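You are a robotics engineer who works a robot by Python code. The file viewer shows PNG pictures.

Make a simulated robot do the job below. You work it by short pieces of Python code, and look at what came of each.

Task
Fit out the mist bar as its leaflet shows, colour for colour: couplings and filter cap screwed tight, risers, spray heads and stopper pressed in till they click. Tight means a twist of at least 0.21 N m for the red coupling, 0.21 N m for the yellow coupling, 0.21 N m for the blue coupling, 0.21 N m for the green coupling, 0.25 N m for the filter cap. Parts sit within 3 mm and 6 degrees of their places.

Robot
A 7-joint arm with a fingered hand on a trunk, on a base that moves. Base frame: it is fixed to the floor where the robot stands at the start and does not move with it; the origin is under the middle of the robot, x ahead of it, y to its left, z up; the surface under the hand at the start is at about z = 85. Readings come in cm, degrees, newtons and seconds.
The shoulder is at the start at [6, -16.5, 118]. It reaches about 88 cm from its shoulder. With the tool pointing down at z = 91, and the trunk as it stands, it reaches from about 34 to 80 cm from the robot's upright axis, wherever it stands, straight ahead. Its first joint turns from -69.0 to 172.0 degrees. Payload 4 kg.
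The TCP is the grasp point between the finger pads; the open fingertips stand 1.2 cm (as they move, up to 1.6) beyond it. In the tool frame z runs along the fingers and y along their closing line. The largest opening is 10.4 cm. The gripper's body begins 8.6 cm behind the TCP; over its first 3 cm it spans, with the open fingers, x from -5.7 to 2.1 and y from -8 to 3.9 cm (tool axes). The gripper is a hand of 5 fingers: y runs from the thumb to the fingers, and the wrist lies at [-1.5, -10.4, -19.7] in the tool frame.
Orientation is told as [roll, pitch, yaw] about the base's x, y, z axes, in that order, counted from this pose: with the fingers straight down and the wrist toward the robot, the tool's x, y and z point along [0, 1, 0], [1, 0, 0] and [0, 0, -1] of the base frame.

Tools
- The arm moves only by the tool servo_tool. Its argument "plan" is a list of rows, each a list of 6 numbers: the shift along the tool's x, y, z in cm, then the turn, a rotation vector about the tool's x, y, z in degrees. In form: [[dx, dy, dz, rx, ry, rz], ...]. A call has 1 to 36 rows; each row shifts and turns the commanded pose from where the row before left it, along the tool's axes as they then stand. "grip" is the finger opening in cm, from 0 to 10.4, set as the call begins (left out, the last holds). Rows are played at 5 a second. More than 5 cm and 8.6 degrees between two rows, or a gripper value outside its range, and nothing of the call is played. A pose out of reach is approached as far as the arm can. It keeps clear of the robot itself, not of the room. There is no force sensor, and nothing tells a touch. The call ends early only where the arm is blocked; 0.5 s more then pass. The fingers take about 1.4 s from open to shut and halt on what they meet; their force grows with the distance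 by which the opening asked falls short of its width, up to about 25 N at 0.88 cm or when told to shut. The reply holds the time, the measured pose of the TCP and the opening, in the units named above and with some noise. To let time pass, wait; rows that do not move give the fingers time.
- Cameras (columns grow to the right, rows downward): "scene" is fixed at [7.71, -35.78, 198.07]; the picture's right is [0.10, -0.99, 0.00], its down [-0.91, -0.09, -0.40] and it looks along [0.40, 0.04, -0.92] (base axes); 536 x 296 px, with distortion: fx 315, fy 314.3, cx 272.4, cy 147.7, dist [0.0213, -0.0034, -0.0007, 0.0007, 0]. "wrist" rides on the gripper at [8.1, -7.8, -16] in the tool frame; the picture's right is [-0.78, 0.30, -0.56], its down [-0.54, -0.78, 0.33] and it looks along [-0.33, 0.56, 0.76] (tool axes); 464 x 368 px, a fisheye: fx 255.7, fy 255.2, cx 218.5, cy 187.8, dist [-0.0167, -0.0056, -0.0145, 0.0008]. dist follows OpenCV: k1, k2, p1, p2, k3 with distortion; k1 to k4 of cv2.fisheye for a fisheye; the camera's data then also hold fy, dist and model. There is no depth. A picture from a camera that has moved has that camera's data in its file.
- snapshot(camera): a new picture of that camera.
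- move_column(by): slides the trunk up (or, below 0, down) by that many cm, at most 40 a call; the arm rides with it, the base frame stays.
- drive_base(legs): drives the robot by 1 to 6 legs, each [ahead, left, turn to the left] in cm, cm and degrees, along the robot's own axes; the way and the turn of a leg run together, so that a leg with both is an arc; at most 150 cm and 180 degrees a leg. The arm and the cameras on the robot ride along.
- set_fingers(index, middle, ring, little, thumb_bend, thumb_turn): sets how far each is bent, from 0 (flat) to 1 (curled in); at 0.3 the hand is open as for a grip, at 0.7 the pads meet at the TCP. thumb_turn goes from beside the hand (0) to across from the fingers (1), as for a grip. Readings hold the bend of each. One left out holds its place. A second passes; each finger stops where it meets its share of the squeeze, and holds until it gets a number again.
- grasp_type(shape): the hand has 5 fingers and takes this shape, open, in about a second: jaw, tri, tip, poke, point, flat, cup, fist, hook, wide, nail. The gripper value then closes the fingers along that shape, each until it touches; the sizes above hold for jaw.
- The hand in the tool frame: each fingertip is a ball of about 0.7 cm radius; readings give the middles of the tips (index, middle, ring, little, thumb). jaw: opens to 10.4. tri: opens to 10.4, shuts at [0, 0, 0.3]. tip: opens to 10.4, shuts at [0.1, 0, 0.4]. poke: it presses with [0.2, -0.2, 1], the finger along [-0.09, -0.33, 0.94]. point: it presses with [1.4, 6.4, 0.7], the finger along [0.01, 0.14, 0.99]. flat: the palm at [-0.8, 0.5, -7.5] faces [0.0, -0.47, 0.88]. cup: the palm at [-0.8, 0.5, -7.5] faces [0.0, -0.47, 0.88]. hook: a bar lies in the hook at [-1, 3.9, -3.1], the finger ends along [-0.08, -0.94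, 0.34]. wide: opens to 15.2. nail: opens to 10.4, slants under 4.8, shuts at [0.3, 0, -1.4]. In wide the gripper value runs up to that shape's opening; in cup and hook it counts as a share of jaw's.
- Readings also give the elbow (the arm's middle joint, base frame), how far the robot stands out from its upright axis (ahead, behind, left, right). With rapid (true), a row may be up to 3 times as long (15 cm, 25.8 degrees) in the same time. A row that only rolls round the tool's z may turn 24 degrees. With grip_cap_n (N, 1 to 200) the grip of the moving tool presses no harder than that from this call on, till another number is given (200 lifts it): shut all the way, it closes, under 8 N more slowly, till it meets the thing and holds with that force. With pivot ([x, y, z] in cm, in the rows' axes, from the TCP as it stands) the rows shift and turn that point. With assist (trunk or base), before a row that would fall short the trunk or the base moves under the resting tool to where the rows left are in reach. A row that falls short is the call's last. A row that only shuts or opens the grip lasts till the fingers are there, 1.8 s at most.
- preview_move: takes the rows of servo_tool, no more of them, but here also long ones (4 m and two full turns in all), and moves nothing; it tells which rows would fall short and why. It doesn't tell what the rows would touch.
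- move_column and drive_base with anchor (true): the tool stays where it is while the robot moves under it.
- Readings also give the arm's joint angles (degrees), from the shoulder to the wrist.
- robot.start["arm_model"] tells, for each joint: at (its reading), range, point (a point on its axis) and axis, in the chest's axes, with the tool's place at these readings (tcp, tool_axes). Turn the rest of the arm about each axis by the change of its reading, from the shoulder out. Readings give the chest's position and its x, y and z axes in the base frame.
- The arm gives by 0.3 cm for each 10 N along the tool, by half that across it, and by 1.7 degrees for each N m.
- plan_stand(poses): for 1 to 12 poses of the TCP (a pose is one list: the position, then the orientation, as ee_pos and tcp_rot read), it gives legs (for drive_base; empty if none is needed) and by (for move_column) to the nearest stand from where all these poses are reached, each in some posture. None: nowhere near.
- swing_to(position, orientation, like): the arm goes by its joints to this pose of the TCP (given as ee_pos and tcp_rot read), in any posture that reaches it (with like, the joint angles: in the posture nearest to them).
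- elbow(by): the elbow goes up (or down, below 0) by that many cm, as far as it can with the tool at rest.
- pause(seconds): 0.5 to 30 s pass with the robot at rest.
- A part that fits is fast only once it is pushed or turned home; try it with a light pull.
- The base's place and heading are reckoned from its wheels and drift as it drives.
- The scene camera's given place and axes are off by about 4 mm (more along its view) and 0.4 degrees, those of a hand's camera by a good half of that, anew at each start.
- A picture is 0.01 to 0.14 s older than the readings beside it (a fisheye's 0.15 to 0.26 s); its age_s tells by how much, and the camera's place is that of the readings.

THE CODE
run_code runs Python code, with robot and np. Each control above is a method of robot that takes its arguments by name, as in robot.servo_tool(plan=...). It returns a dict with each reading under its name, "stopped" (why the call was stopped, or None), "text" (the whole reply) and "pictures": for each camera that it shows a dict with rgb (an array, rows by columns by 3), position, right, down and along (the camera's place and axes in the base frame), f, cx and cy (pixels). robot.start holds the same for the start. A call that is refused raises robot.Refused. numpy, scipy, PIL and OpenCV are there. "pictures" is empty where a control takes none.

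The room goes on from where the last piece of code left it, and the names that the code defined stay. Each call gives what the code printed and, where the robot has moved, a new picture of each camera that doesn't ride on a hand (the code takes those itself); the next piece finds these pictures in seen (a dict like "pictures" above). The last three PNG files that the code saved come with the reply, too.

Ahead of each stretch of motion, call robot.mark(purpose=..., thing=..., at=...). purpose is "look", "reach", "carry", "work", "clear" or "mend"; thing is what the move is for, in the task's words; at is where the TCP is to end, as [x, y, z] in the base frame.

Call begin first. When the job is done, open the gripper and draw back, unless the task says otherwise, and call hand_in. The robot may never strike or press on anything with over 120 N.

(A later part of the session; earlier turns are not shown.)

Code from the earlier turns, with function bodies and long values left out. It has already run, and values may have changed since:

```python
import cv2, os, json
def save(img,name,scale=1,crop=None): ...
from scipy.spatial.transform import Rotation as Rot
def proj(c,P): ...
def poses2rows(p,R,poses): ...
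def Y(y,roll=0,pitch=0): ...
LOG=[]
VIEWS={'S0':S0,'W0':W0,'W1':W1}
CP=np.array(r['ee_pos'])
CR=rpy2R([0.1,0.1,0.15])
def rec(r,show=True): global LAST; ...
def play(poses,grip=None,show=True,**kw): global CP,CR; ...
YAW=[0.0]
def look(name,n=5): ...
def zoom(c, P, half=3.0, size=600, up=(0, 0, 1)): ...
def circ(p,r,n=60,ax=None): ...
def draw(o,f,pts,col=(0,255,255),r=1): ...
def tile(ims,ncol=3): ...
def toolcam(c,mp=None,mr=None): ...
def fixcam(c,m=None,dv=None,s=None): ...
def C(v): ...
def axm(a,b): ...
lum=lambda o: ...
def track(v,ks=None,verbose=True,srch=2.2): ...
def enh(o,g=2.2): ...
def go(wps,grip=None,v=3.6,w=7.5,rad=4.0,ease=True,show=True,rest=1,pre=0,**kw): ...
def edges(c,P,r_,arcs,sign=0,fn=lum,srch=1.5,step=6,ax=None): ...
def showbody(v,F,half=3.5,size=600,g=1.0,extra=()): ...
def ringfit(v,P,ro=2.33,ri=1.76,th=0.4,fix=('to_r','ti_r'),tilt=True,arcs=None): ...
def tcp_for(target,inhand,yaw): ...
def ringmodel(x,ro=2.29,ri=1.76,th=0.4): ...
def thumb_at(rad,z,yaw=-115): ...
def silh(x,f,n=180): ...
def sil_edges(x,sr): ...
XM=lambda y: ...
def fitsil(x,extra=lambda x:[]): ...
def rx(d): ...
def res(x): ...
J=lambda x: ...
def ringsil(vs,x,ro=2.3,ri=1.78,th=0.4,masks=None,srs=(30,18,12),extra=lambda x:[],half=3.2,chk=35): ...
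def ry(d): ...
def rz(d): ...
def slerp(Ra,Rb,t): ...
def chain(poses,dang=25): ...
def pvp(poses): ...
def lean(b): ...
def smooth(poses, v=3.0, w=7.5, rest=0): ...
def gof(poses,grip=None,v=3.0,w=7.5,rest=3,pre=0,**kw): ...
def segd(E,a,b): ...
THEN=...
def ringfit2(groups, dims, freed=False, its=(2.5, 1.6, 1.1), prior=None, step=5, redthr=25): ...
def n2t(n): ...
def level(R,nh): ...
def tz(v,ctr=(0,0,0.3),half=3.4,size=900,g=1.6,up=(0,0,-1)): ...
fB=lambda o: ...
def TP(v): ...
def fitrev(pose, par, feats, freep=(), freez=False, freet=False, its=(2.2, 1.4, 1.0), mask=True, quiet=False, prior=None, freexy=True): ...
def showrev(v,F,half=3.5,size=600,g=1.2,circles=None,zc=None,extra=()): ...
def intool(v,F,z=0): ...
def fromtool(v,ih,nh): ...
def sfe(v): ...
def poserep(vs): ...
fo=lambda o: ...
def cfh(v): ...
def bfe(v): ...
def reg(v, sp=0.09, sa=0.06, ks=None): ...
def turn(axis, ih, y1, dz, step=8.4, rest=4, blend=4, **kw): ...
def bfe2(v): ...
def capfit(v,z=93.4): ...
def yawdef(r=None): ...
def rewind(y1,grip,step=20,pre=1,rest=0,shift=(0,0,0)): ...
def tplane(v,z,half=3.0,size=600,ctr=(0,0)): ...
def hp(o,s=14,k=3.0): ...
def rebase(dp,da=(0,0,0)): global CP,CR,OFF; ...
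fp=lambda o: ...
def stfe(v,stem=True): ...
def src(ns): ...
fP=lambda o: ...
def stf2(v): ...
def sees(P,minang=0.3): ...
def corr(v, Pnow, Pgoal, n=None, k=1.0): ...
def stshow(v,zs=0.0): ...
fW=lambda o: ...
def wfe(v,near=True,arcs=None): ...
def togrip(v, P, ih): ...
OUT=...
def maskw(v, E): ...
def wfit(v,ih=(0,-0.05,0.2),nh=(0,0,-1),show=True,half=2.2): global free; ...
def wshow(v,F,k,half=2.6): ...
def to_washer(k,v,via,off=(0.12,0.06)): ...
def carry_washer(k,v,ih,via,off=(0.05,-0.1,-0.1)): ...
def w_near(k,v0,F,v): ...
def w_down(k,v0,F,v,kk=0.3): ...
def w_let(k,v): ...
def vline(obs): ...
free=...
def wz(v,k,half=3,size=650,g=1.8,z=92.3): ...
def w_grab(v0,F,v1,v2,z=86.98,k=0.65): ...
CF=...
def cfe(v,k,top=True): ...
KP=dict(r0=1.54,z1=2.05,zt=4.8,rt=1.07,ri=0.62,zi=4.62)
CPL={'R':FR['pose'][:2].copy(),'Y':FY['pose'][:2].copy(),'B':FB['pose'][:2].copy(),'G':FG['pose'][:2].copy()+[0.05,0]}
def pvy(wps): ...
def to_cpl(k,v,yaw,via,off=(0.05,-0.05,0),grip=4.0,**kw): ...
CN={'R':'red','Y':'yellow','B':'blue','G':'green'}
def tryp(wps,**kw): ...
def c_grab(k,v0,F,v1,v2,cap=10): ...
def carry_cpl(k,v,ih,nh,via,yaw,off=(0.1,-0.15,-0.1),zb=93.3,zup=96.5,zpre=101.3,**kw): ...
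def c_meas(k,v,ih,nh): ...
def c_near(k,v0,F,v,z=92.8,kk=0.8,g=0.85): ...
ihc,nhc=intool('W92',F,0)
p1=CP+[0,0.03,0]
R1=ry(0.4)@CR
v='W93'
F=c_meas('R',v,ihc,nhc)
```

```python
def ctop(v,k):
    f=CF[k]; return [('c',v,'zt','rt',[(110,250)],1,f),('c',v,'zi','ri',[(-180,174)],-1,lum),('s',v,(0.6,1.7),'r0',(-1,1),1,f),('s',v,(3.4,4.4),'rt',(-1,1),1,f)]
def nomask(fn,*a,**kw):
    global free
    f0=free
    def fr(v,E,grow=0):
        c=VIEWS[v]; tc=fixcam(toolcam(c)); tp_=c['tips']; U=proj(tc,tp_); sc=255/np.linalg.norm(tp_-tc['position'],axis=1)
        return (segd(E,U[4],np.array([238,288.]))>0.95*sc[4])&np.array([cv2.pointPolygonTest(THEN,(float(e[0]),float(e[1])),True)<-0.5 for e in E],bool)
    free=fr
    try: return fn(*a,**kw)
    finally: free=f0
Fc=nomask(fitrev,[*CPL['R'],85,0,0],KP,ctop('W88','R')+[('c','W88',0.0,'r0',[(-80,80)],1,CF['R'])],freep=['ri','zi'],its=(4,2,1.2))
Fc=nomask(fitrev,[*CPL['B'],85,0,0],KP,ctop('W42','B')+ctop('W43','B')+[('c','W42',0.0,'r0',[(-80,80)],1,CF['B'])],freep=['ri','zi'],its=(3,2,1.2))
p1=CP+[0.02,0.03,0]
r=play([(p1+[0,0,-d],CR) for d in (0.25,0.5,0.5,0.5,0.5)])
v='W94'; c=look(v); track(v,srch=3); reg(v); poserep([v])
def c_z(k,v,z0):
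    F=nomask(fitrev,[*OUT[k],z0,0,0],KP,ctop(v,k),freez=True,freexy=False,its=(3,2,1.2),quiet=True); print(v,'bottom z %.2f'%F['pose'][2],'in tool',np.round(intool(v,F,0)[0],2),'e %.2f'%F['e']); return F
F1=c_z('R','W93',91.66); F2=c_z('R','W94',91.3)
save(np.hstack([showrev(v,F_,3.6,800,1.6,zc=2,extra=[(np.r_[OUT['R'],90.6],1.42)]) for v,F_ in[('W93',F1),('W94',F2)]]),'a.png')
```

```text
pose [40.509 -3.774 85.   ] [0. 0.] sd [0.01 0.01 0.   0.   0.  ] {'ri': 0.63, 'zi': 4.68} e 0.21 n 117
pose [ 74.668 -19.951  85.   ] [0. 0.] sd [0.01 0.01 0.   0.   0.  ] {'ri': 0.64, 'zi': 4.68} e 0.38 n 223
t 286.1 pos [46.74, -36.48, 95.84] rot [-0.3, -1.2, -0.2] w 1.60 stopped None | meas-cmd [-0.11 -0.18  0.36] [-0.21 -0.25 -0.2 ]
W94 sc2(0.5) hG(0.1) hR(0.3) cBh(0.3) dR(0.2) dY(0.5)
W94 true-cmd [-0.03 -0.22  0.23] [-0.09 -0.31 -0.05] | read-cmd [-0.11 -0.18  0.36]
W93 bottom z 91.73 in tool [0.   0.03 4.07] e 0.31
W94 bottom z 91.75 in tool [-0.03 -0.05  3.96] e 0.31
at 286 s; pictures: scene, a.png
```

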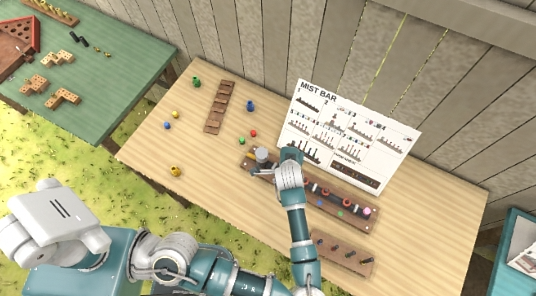

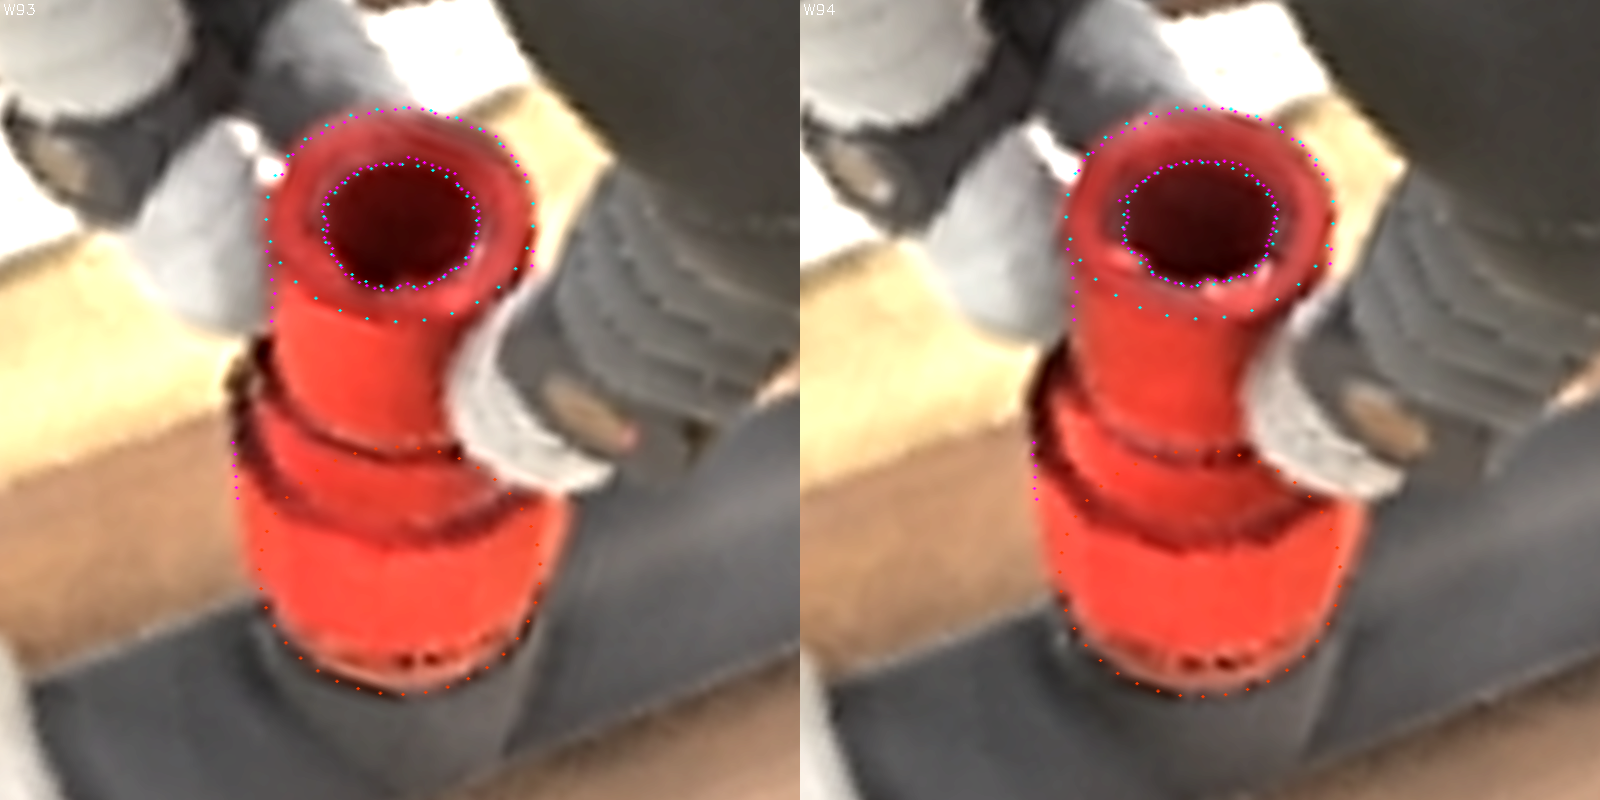

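```python
KP.update(ri=0.635,zi=4.68)
robot.mark(purpose='work',thing='red coupling',at=[46.86,-36.56,95.1])
AXC=OUT['R']-np.array([-0.03,-0.2]); IH=np.array([-0.03,0.06])
def c_chk(k,v,z0=91.5):
    c=look(v,4); track(v,srch=3); reg(v); poserep([v]); F=c_z(k,v,z0)
    print('yawdef %.2f'%yawdef(),'by cam %.2f'%np.degrees(Rot.from_matrix(TP(v)[1]@CR.T).as_rotvec())[2],LAST['fingertips'][0],LAST['fingertips'][1],LAST['fingertips'][4],LAST['joint angles'])
    save(np.hstack([showrev(v,F,3.6,736,1.6,zc=2,extra=[(np.r_[OUT[k],90.6],1.42)]),cv2.resize(c['rgb'],None,fx=2,fy=2,interpolation=cv2.INTER_CUBIC)]),'a.png'); return F
r=turn(AXC,IH,-115,0.0,rest=3,grip_cap_n=12)
F=c_chk('R','W95')
```

```text
t 289.8 pos [46.88, -36.57, 95.69] rot [0.1, 0.0, -115.3] w 1.67 stopped None | meas-cmd [-0.06 -0.25  0.21] [-0.04 -0.09 -0.3 ]
W95 dR(1.6) dB(0.8) dG(1.2) sc4(0.2)
W95 true-cmd [-0.1  -0.14  0.16] [-0.11 -0.13 -0.29] | read-cmd [-0.06 -0.25  0.21]
W95 bottom z 91.69 in tool [0.05 0.08 3.95] e 0.30
yawdef -0.30 by cam -0.29 [0.81, 1.29, 0.32] [-0.91, 1.41, 0.26] [-0.08, -1.48, 0.21] [112.3, 72.7, -120.1, 111.7, -104.9, 112.4, -29.4]
at 290 s; pictures: scene, a.png
```

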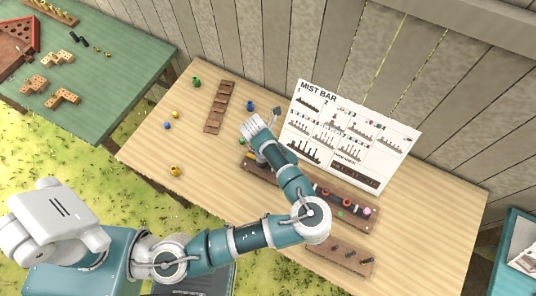

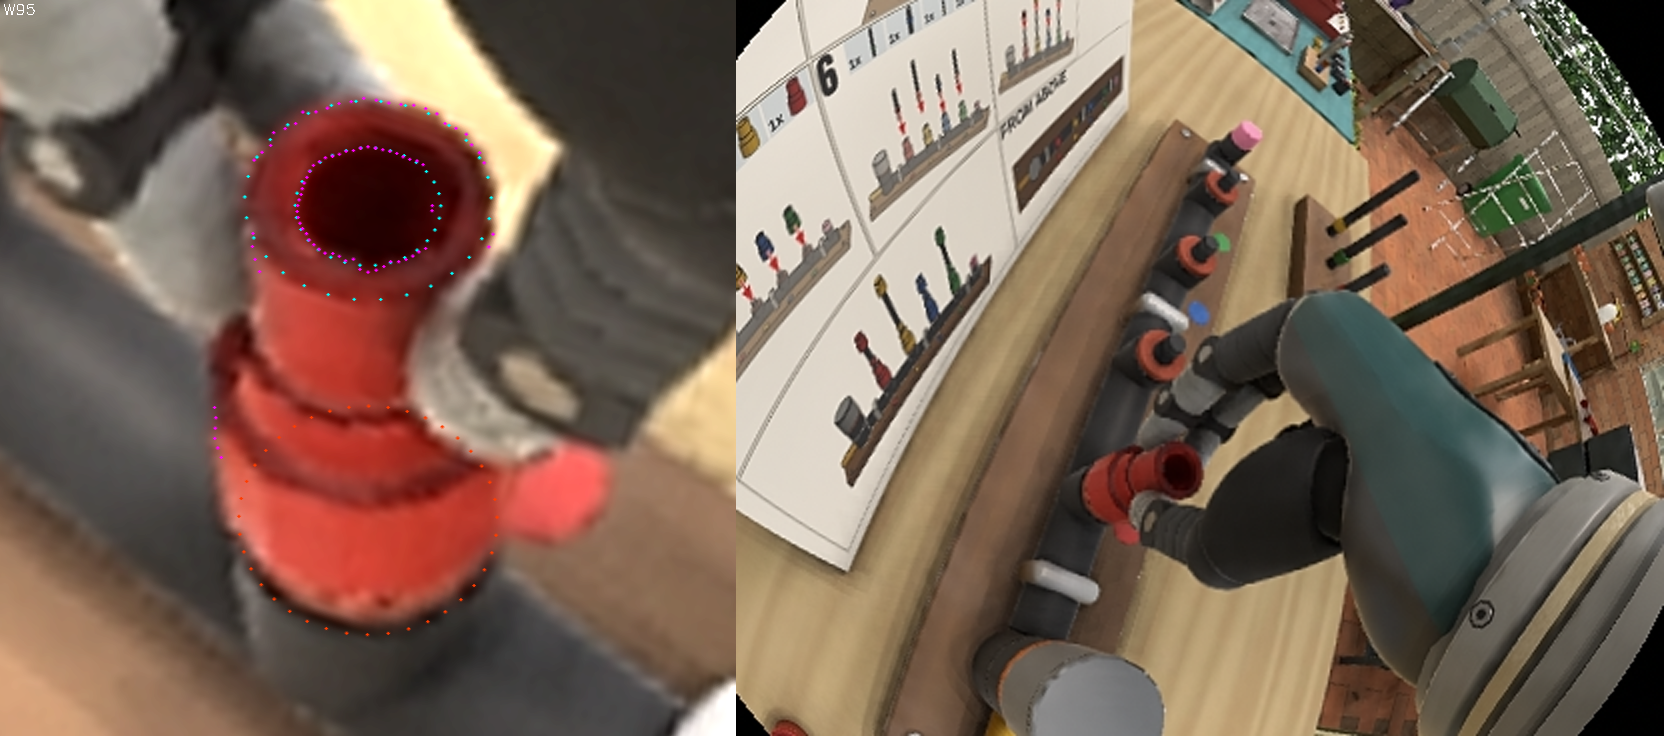

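```python
r=turn(AXC,IH,-335,-0.03,rest=3)
F=c_chk('R','W96')
```

```text
t 296.1 pos [46.63, -36.6, 95.67] rot [-0.1, -0.2, 24.8] w 1.45 stopped None | meas-cmd [-0.19 -0.24  0.22] [-0.01 -0.22 -0.2 ]
W96 sc2(0.9) hG(0.4) hR(0.6) cBh(0.6) dR(0.8) dY(0.7)
W96 true-cmd [ 0.03 -0.22  0.17] [ 0.11 -0.31 -0.13] | read-cmd [-0.19 -0.24  0.22]
W96 bottom z 91.64 in tool [ 0.02 -0.    3.98] e 0.30
yawdef -0.20 by cam -0.13 [0.83, 1.33, 0.32] [-0.91, 1.41, 0.26] [-0.14, -1.51, 0.28] [109.4, 105.2, -109.2, 113.1, -83.5, 56.0, 160.6]
at 296 s; pictures: scene, a.png
```

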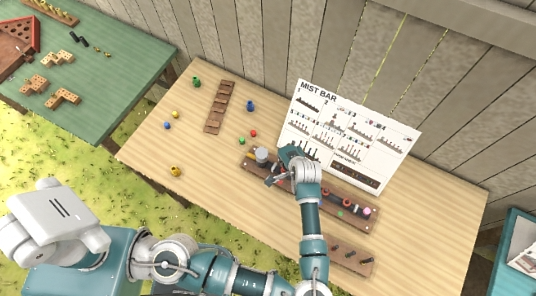

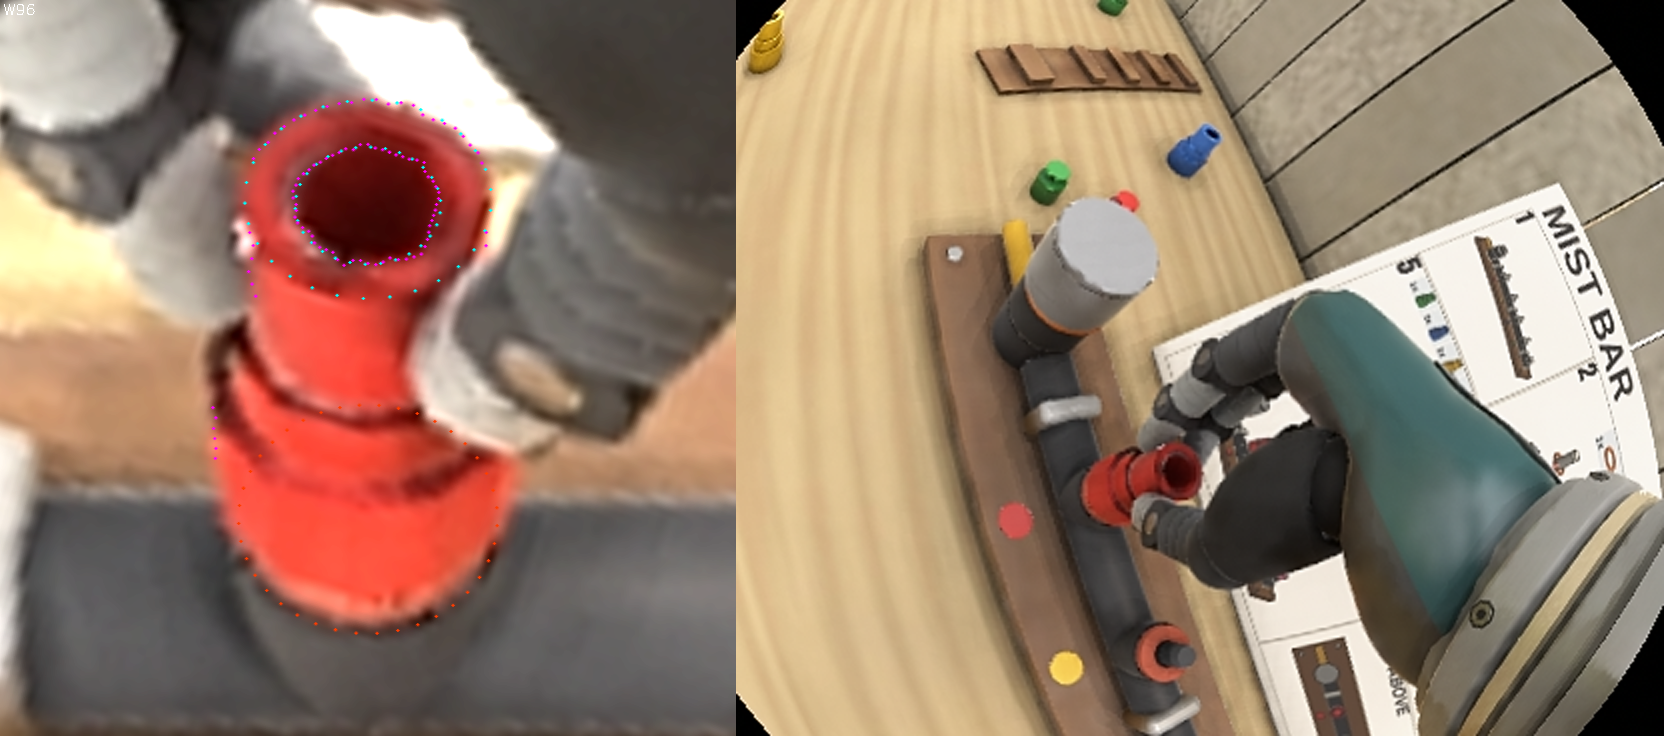

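```python
for L in LOG:
    r_=L['r']
    if 95<r_['t']<146 or r_['t']>283: print(round(r_['t'],1),r_['tcp_rot'],r_['ee_pos'],np.round(np.array(r_['ee_pos'])-L['CP'],2),r_['width'])
ims=[]
for v in ['W93','W94','W95','W96']:
    o,f,_=zoom(C(v),np.r_[OUT['R'],91.0],1.9,480); o=enh(o,1.5); ims.append(o)
for v in ['W93','W94','W95','W96']:
    o,f,_=zoom(C(v),np.r_[OUT['R'],91.0],1.9,480); o=enh(o,1.5)
    draw(o,f,circ(np.r_[OUT['R'],91.7],1.54,40),(0,255,255)); draw(o,f,circ(np.r_[OUT['R'],90.6],1.42,40),(0,255,0)); ims.append(o)
save(tile(ims,4),'a.png')
```

```text
96.2 [0.1, -0.1, 65.2] [50.62, -27.81, 96.12] [-0.01  0.22  0.19] 3.84
97.9 [-0.1, 0.0, 30.2] [50.71, -27.83, 96.21] [0.06 0.27 0.31] 3.81
103.6 [-0.1, 0.1, 15.0] [50.59, -27.94, 95.82] [-0.06  0.16 -0.08] 6.34
105.1 [-0.1, 0.2, 15.0] [50.63, -27.93, 95.82] [-0.02  0.17 -0.08] 4.22
108.5 [0.1, -0.1, -99.9] [50.43, -28.11, 95.74] [-0.02  0.08 -0.07] 3.79
111.9 [0.7, -0.4, 145.2] [50.44, -27.75, 95.66] [-0.04  0.24 -0.06] 3.8
115.2 [0.5, 0.1, 32.1] [50.58, -27.63, 95.54] [-0.07  0.47 -0.09] 3.8
119.8 [0.0, 0.1, 15.2] [50.63, -27.87, 95.56] [ 0.18  0.19 -0.12] 6.47
121.7 [0.1, 0.2, 15.1] [50.61, -27.92, 95.54] [ 0.16  0.14 -0.14] 3.99
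125.1 [0.2, -0.1, -99.7] [50.47, -27.9, 95.35] [ 0.1   0.33 -0.24] 3.96
128.3 [0.2, -0.2, 145.2] [50.48, -27.81, 95.29] [ 0.06  0.09 -0.21] 3.95
131.7 [0.5, -0.2, 31.8] [50.68, -27.79, 95.11] [-0.02  0.28 -0.3 ] 3.95
132.2 [0.5, -0.2, 31.8] [50.68, -27.79, 95.11] [-0.02  0.28 -0.3 ] 3.95
136.5 [-0.2, 0.2, 15.2] [50.55, -27.8, 95.08] [ 0.15  0.18 -0.38] 6.42
138.2 [0.0, 0.2, 14.9] [50.52, -27.83, 95.04] [ 0.12  0.15 -0.42] 4.09
141.1 [0.2, -0.2, -60.1] [50.56, -27.97, 95.05] [ 0.06  0.23 -0.35] 3.8
143.6 [-0.1, -0.4, -118.6] [49.87, -27.84, 95.07] [-0.51  0.33 -0.3 ] 3.37
145.4 [-0.3, 0.0, -119.8] [50.44, -28.07, 94.97] [ 0.06  0.1  -0.4 ] 6.67
283.5 [-0.1, -1.5, -0.2] [46.56, -36.5, 97.12] [-0.27 -0.14  0.14] 1.56
285.0 [-0.1, -1.0, -0.3] [46.58, -36.59, 95.89] [-0.25 -0.26 -0.09] 1.56
286.1 [-0.3, -1.2, -0.2] [46.74, -36.48, 95.84] [-0.11 -0.18  0.36] 1.6
289.8 [0.1, 0.0, -115.3] [46.88, -36.57, 95.69] [-0.06 -0.25  0.21] 1.67
296.1 [-0.1, -0.2, 24.8] [46.63, -36.6, 95.67] [-0.19 -0.24  0.22] 1.45
at 296 s; pictures: a.png
```

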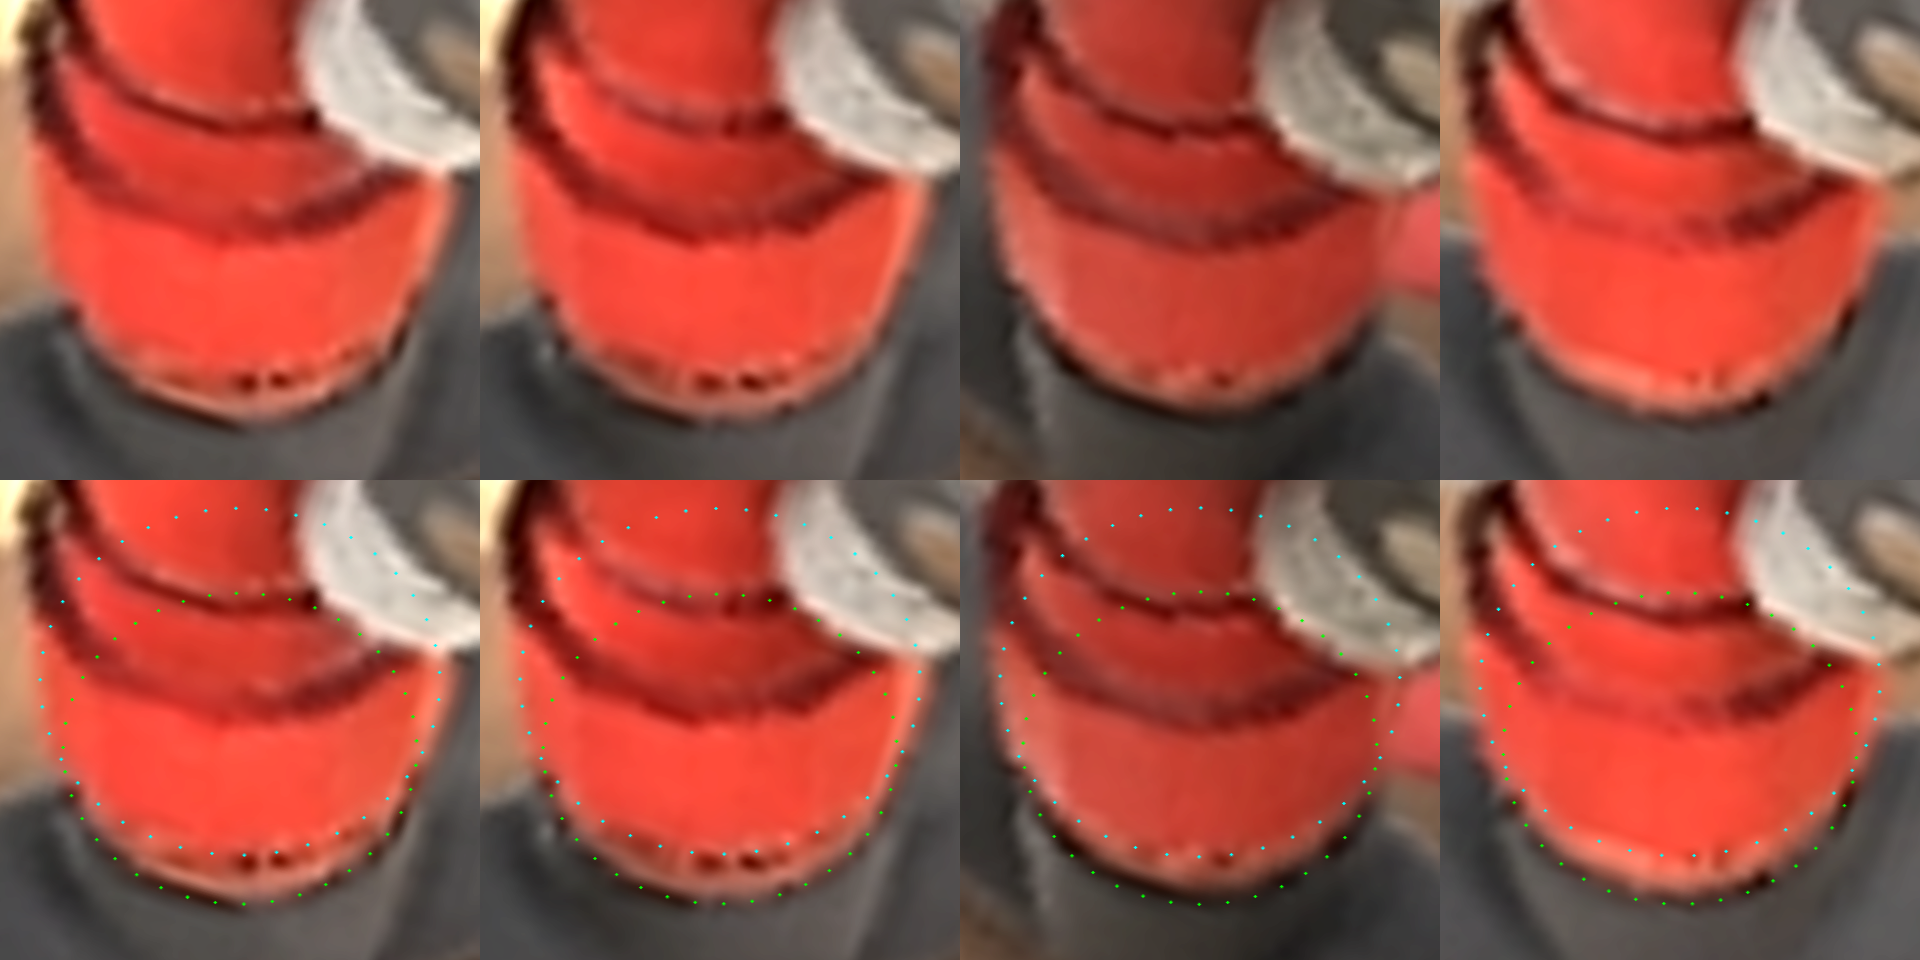

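```python
def roll(y1,step=13,rest=2,first=None,**kw):
    # pure turns about the tool's axis; 'first' is a small shift made before them
    y0=YAW[0]; n=int(np.ceil(abs(y1-y0)/step+0.9)); wt=np.ones(n)
    if n>3: wt[0]=0.5; wt[-1]=0.5
    u=np.cumsum(wt)/wt.sum(); p1=CP+np.array(first if first is not None else (0,0,0),float); ps=[]
    for i,t in enumerate(u): ps.append((p1,rz((y1-y0)*t)@CR))
    ps+=[ps[-1]]*min(rest,36-len(ps))
    t=robot.preview_move(plan=poses2rows(CP,CR,ps))['text']
    if not t.startswith('every row is in reach'): raise RuntimeError(t)
    r=play(ps,**kw); YAW[0]=y1; return r
def regrip(k,v,y0,z0,up=0.0,cap=12,tool_z=4.1):
    rewind(y0,3.3,step=22,pre=2,rest=2,shift=(0,0,up))
    c=look(v,4); track(v,srch=3); reg(v); poserep([v]); F=c_z(k,v,z0); ih=intool(v,F,0)[0]
    d=CR@np.array([ih[0]-0.0,ih[1]-0.04,ih[2]-tool_z])*0.8; print('shift',np.round(d,2))
    r=play([(CP+d,CR)]*3,grip=0,grip_cap_n=cap); return F
F=regrip('R','W97',0,91.6,up=0.25)
r=roll(-340,step=13,rest=3,first=(0,0,-0.2))
F=c_chk('R','W98',91.45)
```

```text
t 301.3 pos [46.67, -36.54, 95.81] rot [-0.2, -0.3, -0.5] w 3.41 stopped None | meas-cmd [-0.15 -0.18  0.11] [-0.2 -0.3 -0.5]
W97 sc2(0.7) hG(0.7) hR(0.7) cBh(1.1) dR(0.7) dY(0.5)
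W97 true-cmd [-0.05 -0.2  -0.06] [-0.25 -0.42 -0.3 ] | read-cmd [-0.15 -0.18  0.11]
W97 bottom z 91.56 in tool [0.02 0.05 4.08] e 0.43
shift [0.01 0.01 0.01]
t 303.3 pos [46.71, -36.56, 95.77] rot [-0.2, -0.3, -0.6] w 1.47 stopped None | meas-cmd [-0.12 -0.21  0.06] [-0.2 -0.3 -0.6]
t 309.6 pos [46.77, -36.56, 95.51] rot [0.1, -0.2, 20.2] w 1.35 stopped None | meas-cmd [-0.06 -0.21 -0.  ] [ 0.16 -0.15  0.2 ]
W98 sc2(0.6) hG(0.9) hR(1.2) cBh(0.7) dR(1.1) dY(0.6)
W98 true-cmd [ 0.03 -0.15 -0.  ] [ 0.13 -0.2   0.06] | read-cmd [-0.06 -0.21 -0.  ]
W98 bottom z 91.41 in tool [-0.06 -0.04  4.1 ] e 0.38
yawdef 0.20 by cam 0.06 [0.86, 1.16, 0.36] [-0.98, 1.27, 0.41] [-0.11, -1.6, 0.2] [109.0, 105.7, -109.2, 114.8, -87.6, 54.8, 167.6]
at 310 s; pictures: scene, a.png
```

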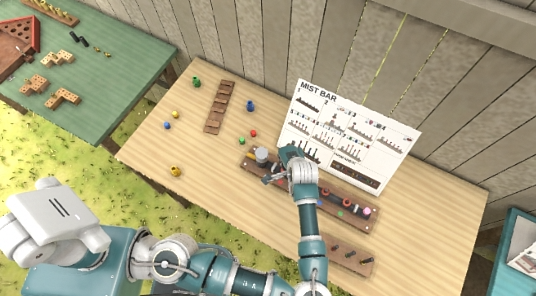

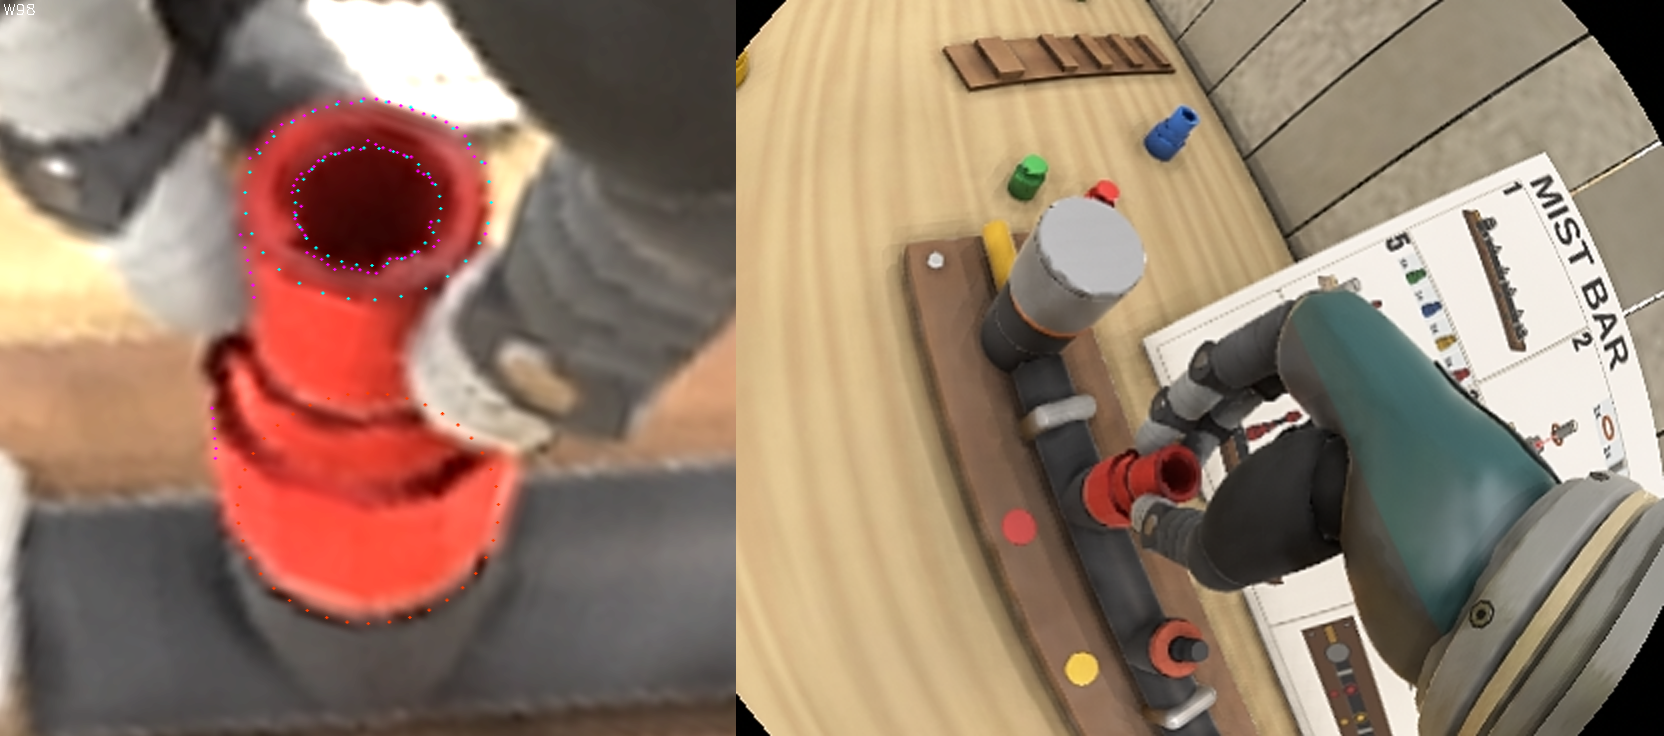

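```python
F=regrip('R','W99',0,91.35,up=0.0)
r=roll(-180,step=13,rest=3,first=(0,0,-0.12))
F=c_chk('R','W100',91.25)
```

```text
t 314.8 pos [46.72, -36.47, 95.53] rot [-0.3, -0.2, 0.0] w 3.35 stopped None | meas-cmd [-0.11 -0.12  0.02] [-0.3 -0.2 -0. ]
W99 sc2(2.1) hG(1.9) hR(2.0) cBh(0.8) dR(1.5) dY(1.3)
W99 true-cmd [ 0.   -0.11 -0.09] [-0.31 -0.2  -0.16] | read-cmd [-0.11 -0.12  0.02]
W99 bottom z 91.41 in tool [-0.09  0.01  4.01] e 0.58
shift [-0.03 -0.07  0.07]
t 315.9 pos [46.68, -36.52, 95.58] rot [-0.3, -0.2, -0.3] w 1.68 stopped None | meas-cmd [-0.13 -0.1  -0.  ] [-0.3 -0.2 -0.3]
t 319.6 pos [46.63, -36.65, 95.52] rot [0.3, -0.1, 179.7] w 1.39 stopped None | meas-cmd [-0.18 -0.23  0.06] [-0.3  0.1 -0.3]
W100 dB(0.2) dG(0.3) sc3(0.1) sc4(0.4)
W100 true-cmd [-0.01 -0.12  0.04] [-0.3   0.28 -0.18] | read-cmd [-0.18 -0.23  0.06]
W100 bottom z 91.39 in tool [ 0.01 -0.08  4.12] e 0.75
yawdef -0.30 by cam -0.18 [0.96, 1.16, 0.34] [-0.8, 1.19, 0.4] [-0.09, -1.75, 0.13] [108.0, 67.7, -118.1, 87.4, -71.5, 114.4, 19.3]
at 320 s; pictures: scene, a.png
```

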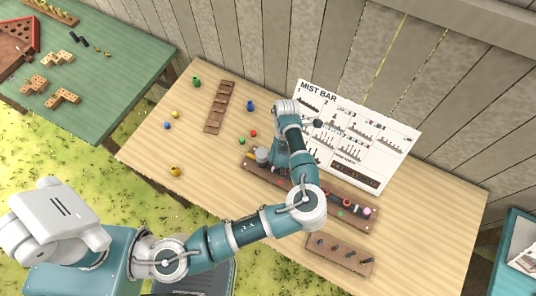

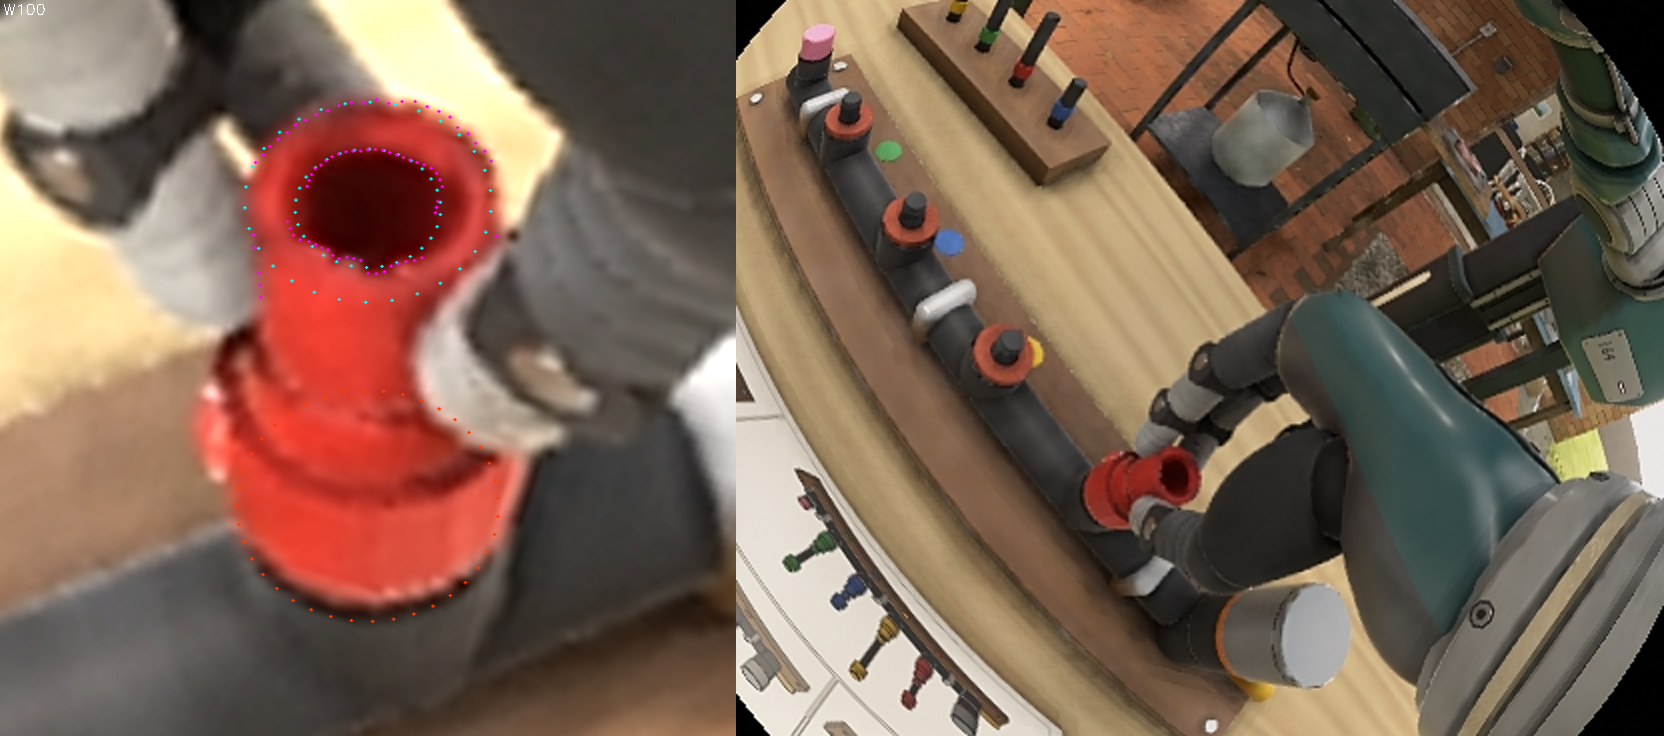

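```python
r=roll(-340,step=13,rest=3,first=(0,0,-0.08))
F=c_chk('R','W101',91.2)
save(tile([tz(v,ctr=(0,0,2.5),half=3,size=600,g=1.4)[0] for v in ['W96','W98','W101']],3),'b.png')
```

```text
t 323.1 pos [46.72, -36.71, 95.42] rot [-0.1, -0.1, 19.7] w 1.32 stopped None | meas-cmd [-0.09 -0.29  0.04] [-0.06 -0.13 -0.3 ]
W101 sc2(0.1) hG(0.2) hR(0.2) cBh(0.2) dR(0.3) dY(0.7)
W101 true-cmd [ 0.03 -0.19 -0.02] [-0.07 -0.18 -0.09] | read-cmd [-0.09 -0.29  0.04]
W101 bottom z 91.22 in tool [0.04 0.02 4.14] e 0.31
yawdef -0.30 by cam -0.09 [0.96, 1.21, 0.46] [-0.76, 1.32, 0.39] [-0.02, -1.49, 0.16] [108.3, 105.7, -109.1, 114.9, -88.2, 54.3, 168.1]
at 323 s; pictures: scene, a.png, b.png
```

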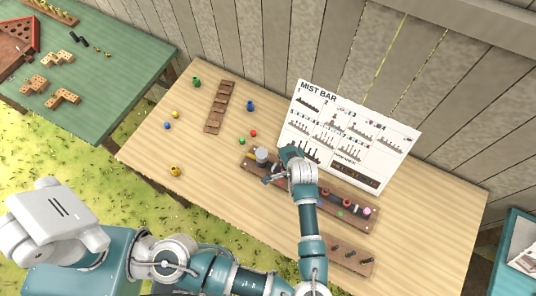

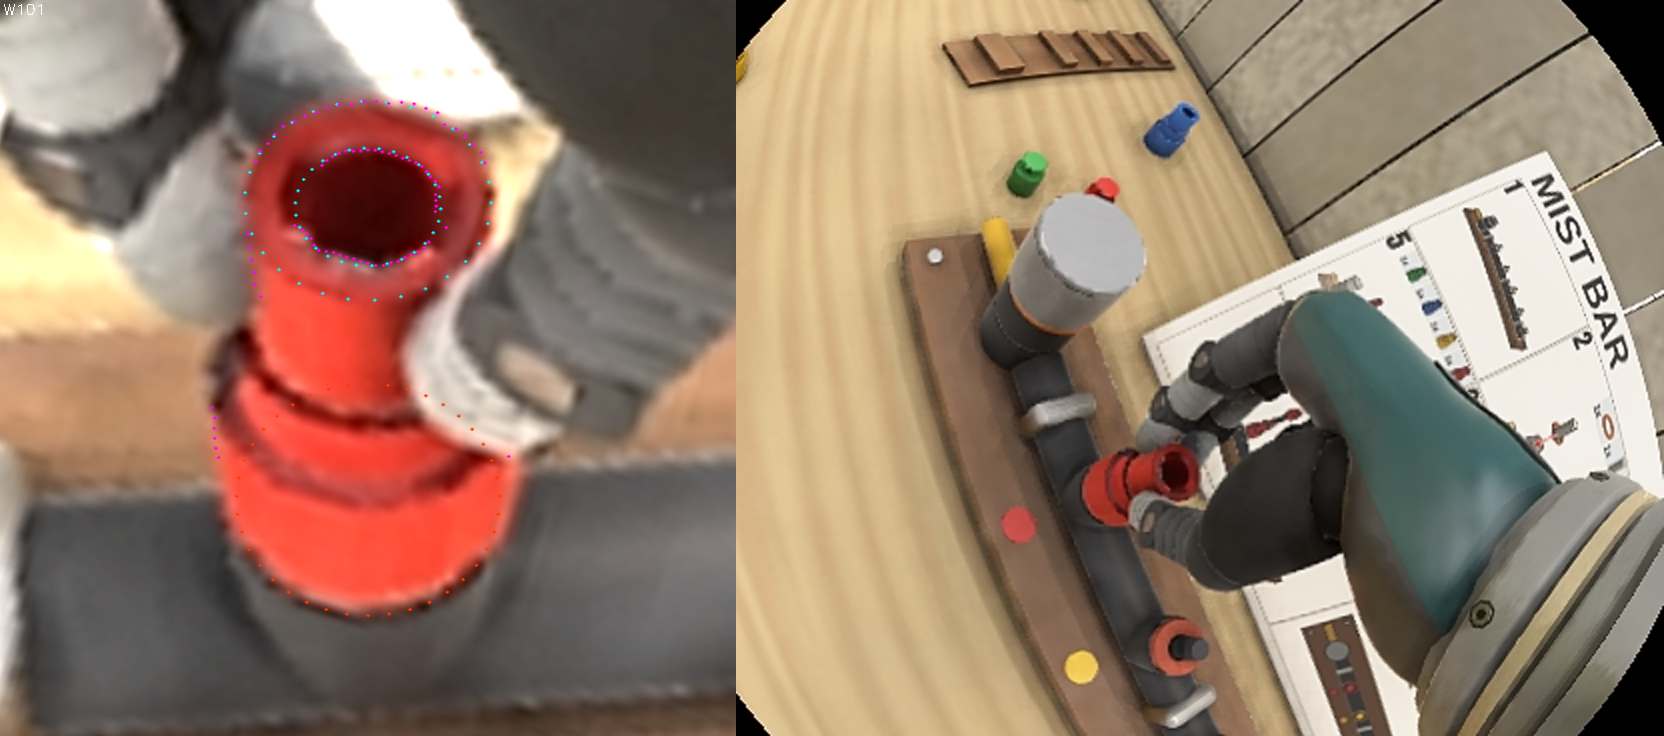

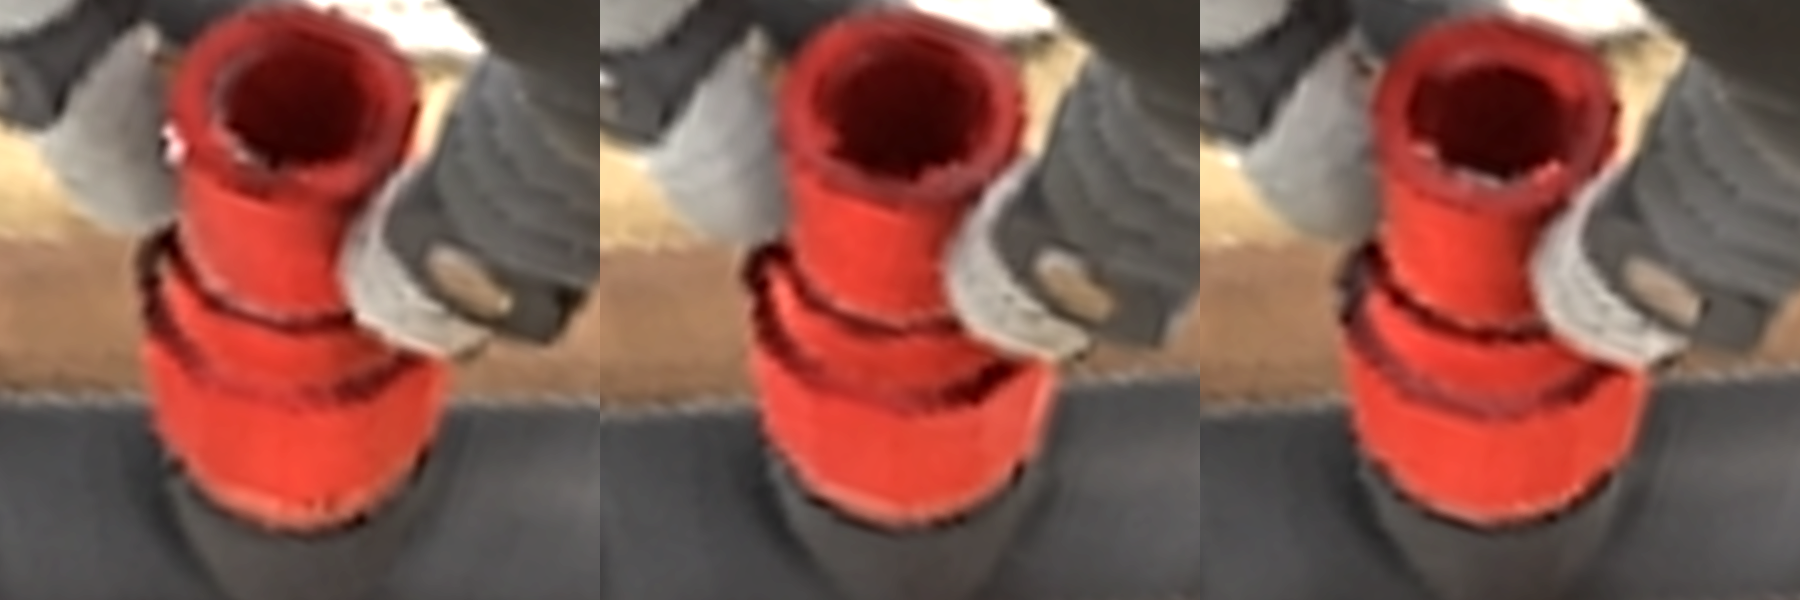

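```python
F=regrip('R','W102',0,91.2,up=0.0,cap=18)
r=roll(-105,step=12,rest=3,first=(0,0,-0.06))
F=c_chk('R','W103',91.1)
```

```text
t 328.4 pos [46.54, -36.72, 95.41] rot [-0.3, -0.3, -0.1] w 3.49 stopped None | meas-cmd [-0.27 -0.3   0.03] [-0.3 -0.3 -0.1]
W102 sc1(1.0) sc2(0.4) hG(0.2) hR(0.1) cBh(0.1) dR(1.1) dY(1.7)
W102 true-cmd [-0.03 -0.27 -0.13] [-0.26 -0.31  0.06] | read-cmd [-0.27 -0.3   0.03]
W102 bottom z 91.21 in tool [0.14 0.06 4.05] e 0.60
shift [0.01 0.11 0.04]
t 329.5 pos [46.74, -36.48, 95.3] rot [-0.2, -0.3, -0.2] w 1.65 stopped None | meas-cmd [-0.08 -0.18 -0.13] [-0.2 -0.3 -0.2]
t 332.2 pos [46.9, -36.67, 95.44] rot [0.2, -0.3, -105.2] w 1.26 stopped None | meas-cmd [ 0.08 -0.37  0.07] [-0.34 -0.11 -0.2 ]
W103 sc1(1.3) dR(1.2) dG(1.3)
W103 true-cmd [ 0.21 -0.27 -0.04] [-0.4  -0.12 -0.16] | read-cmd [ 0.08 -0.37  0.07]
W103 bottom z 91.19 in tool [-0.18  0.01  4.14] e 0.31
yawdef -0.20 by cam -0.16 [0.98, 1.02, 0.44] [-1.0, 1.35, 0.42] [-0.1, -1.48, 0.16] [108.8, 75.7, -116.3, 115.9, -112.1, 110.9, -37.9]
at 332 s; pictures: scene, a.png
```

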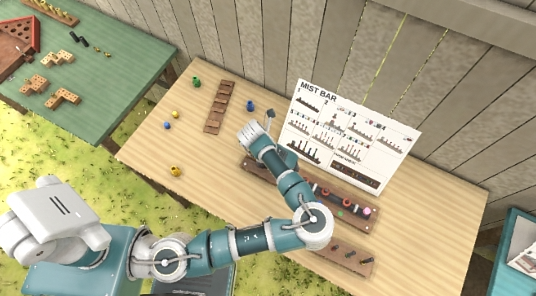

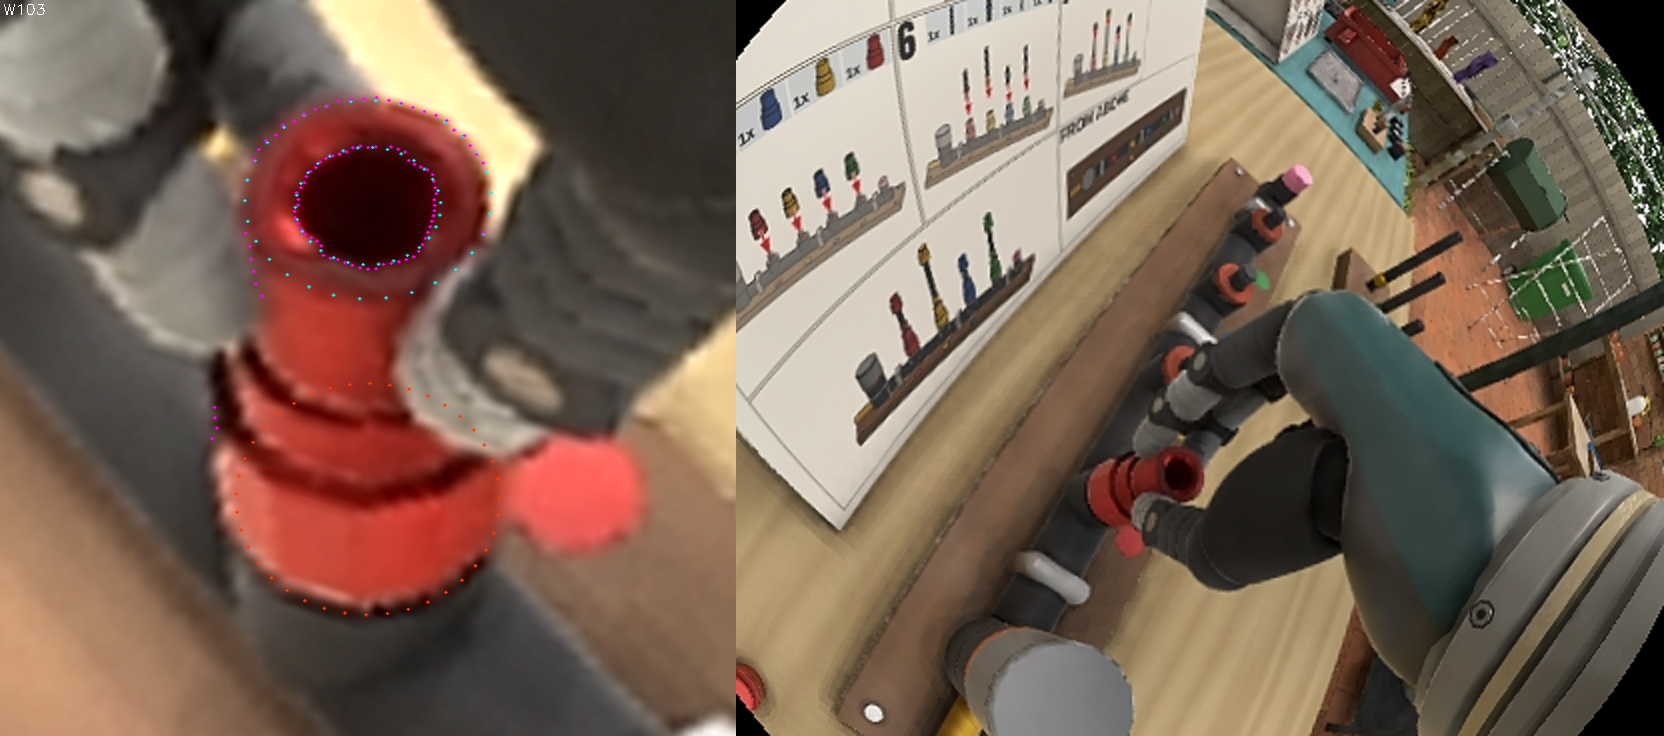

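```python
r=roll(-210,step=12,rest=3,first=(-0.05,0.04,-0.06))
F=c_chk('R','W104',91.1)
save(tile([tz(v,ctr=(0,0,2.2),half=3,size=600,g=1.4)[0] for v in ['W102','W103','W104']],3),'b.png')
```

```text
t 334.9 pos [46.67, -36.24, 95.41] rot [0.5, -0.4, 150.1] w 0.78 stopped None | meas-cmd [-0.1   0.02  0.1 ] [-0.23  0.6   0.1 ]
W104 sc1(1.0) hG(0.5) dR(1.0) dB(0.9)
W104 true-cmd [-0.04  0.11 -0.06] [-0.29  0.48  0.11] | read-cmd [-0.1   0.02  0.1 ]
W104 bottom z 91.14 in tool [ 0.26 -0.34  4.11] e 0.34
yawdef 0.10 by cam 0.11 [0.93, 1.02, 0.34] [-0.91, 0.83, 0.19] [-1.15, -0.98, -0.01] [103.5, 70.9, -112.8, 81.7, -60.5, 109.7, 41.9]
at 335 s; pictures: scene, a.png, b.png
```

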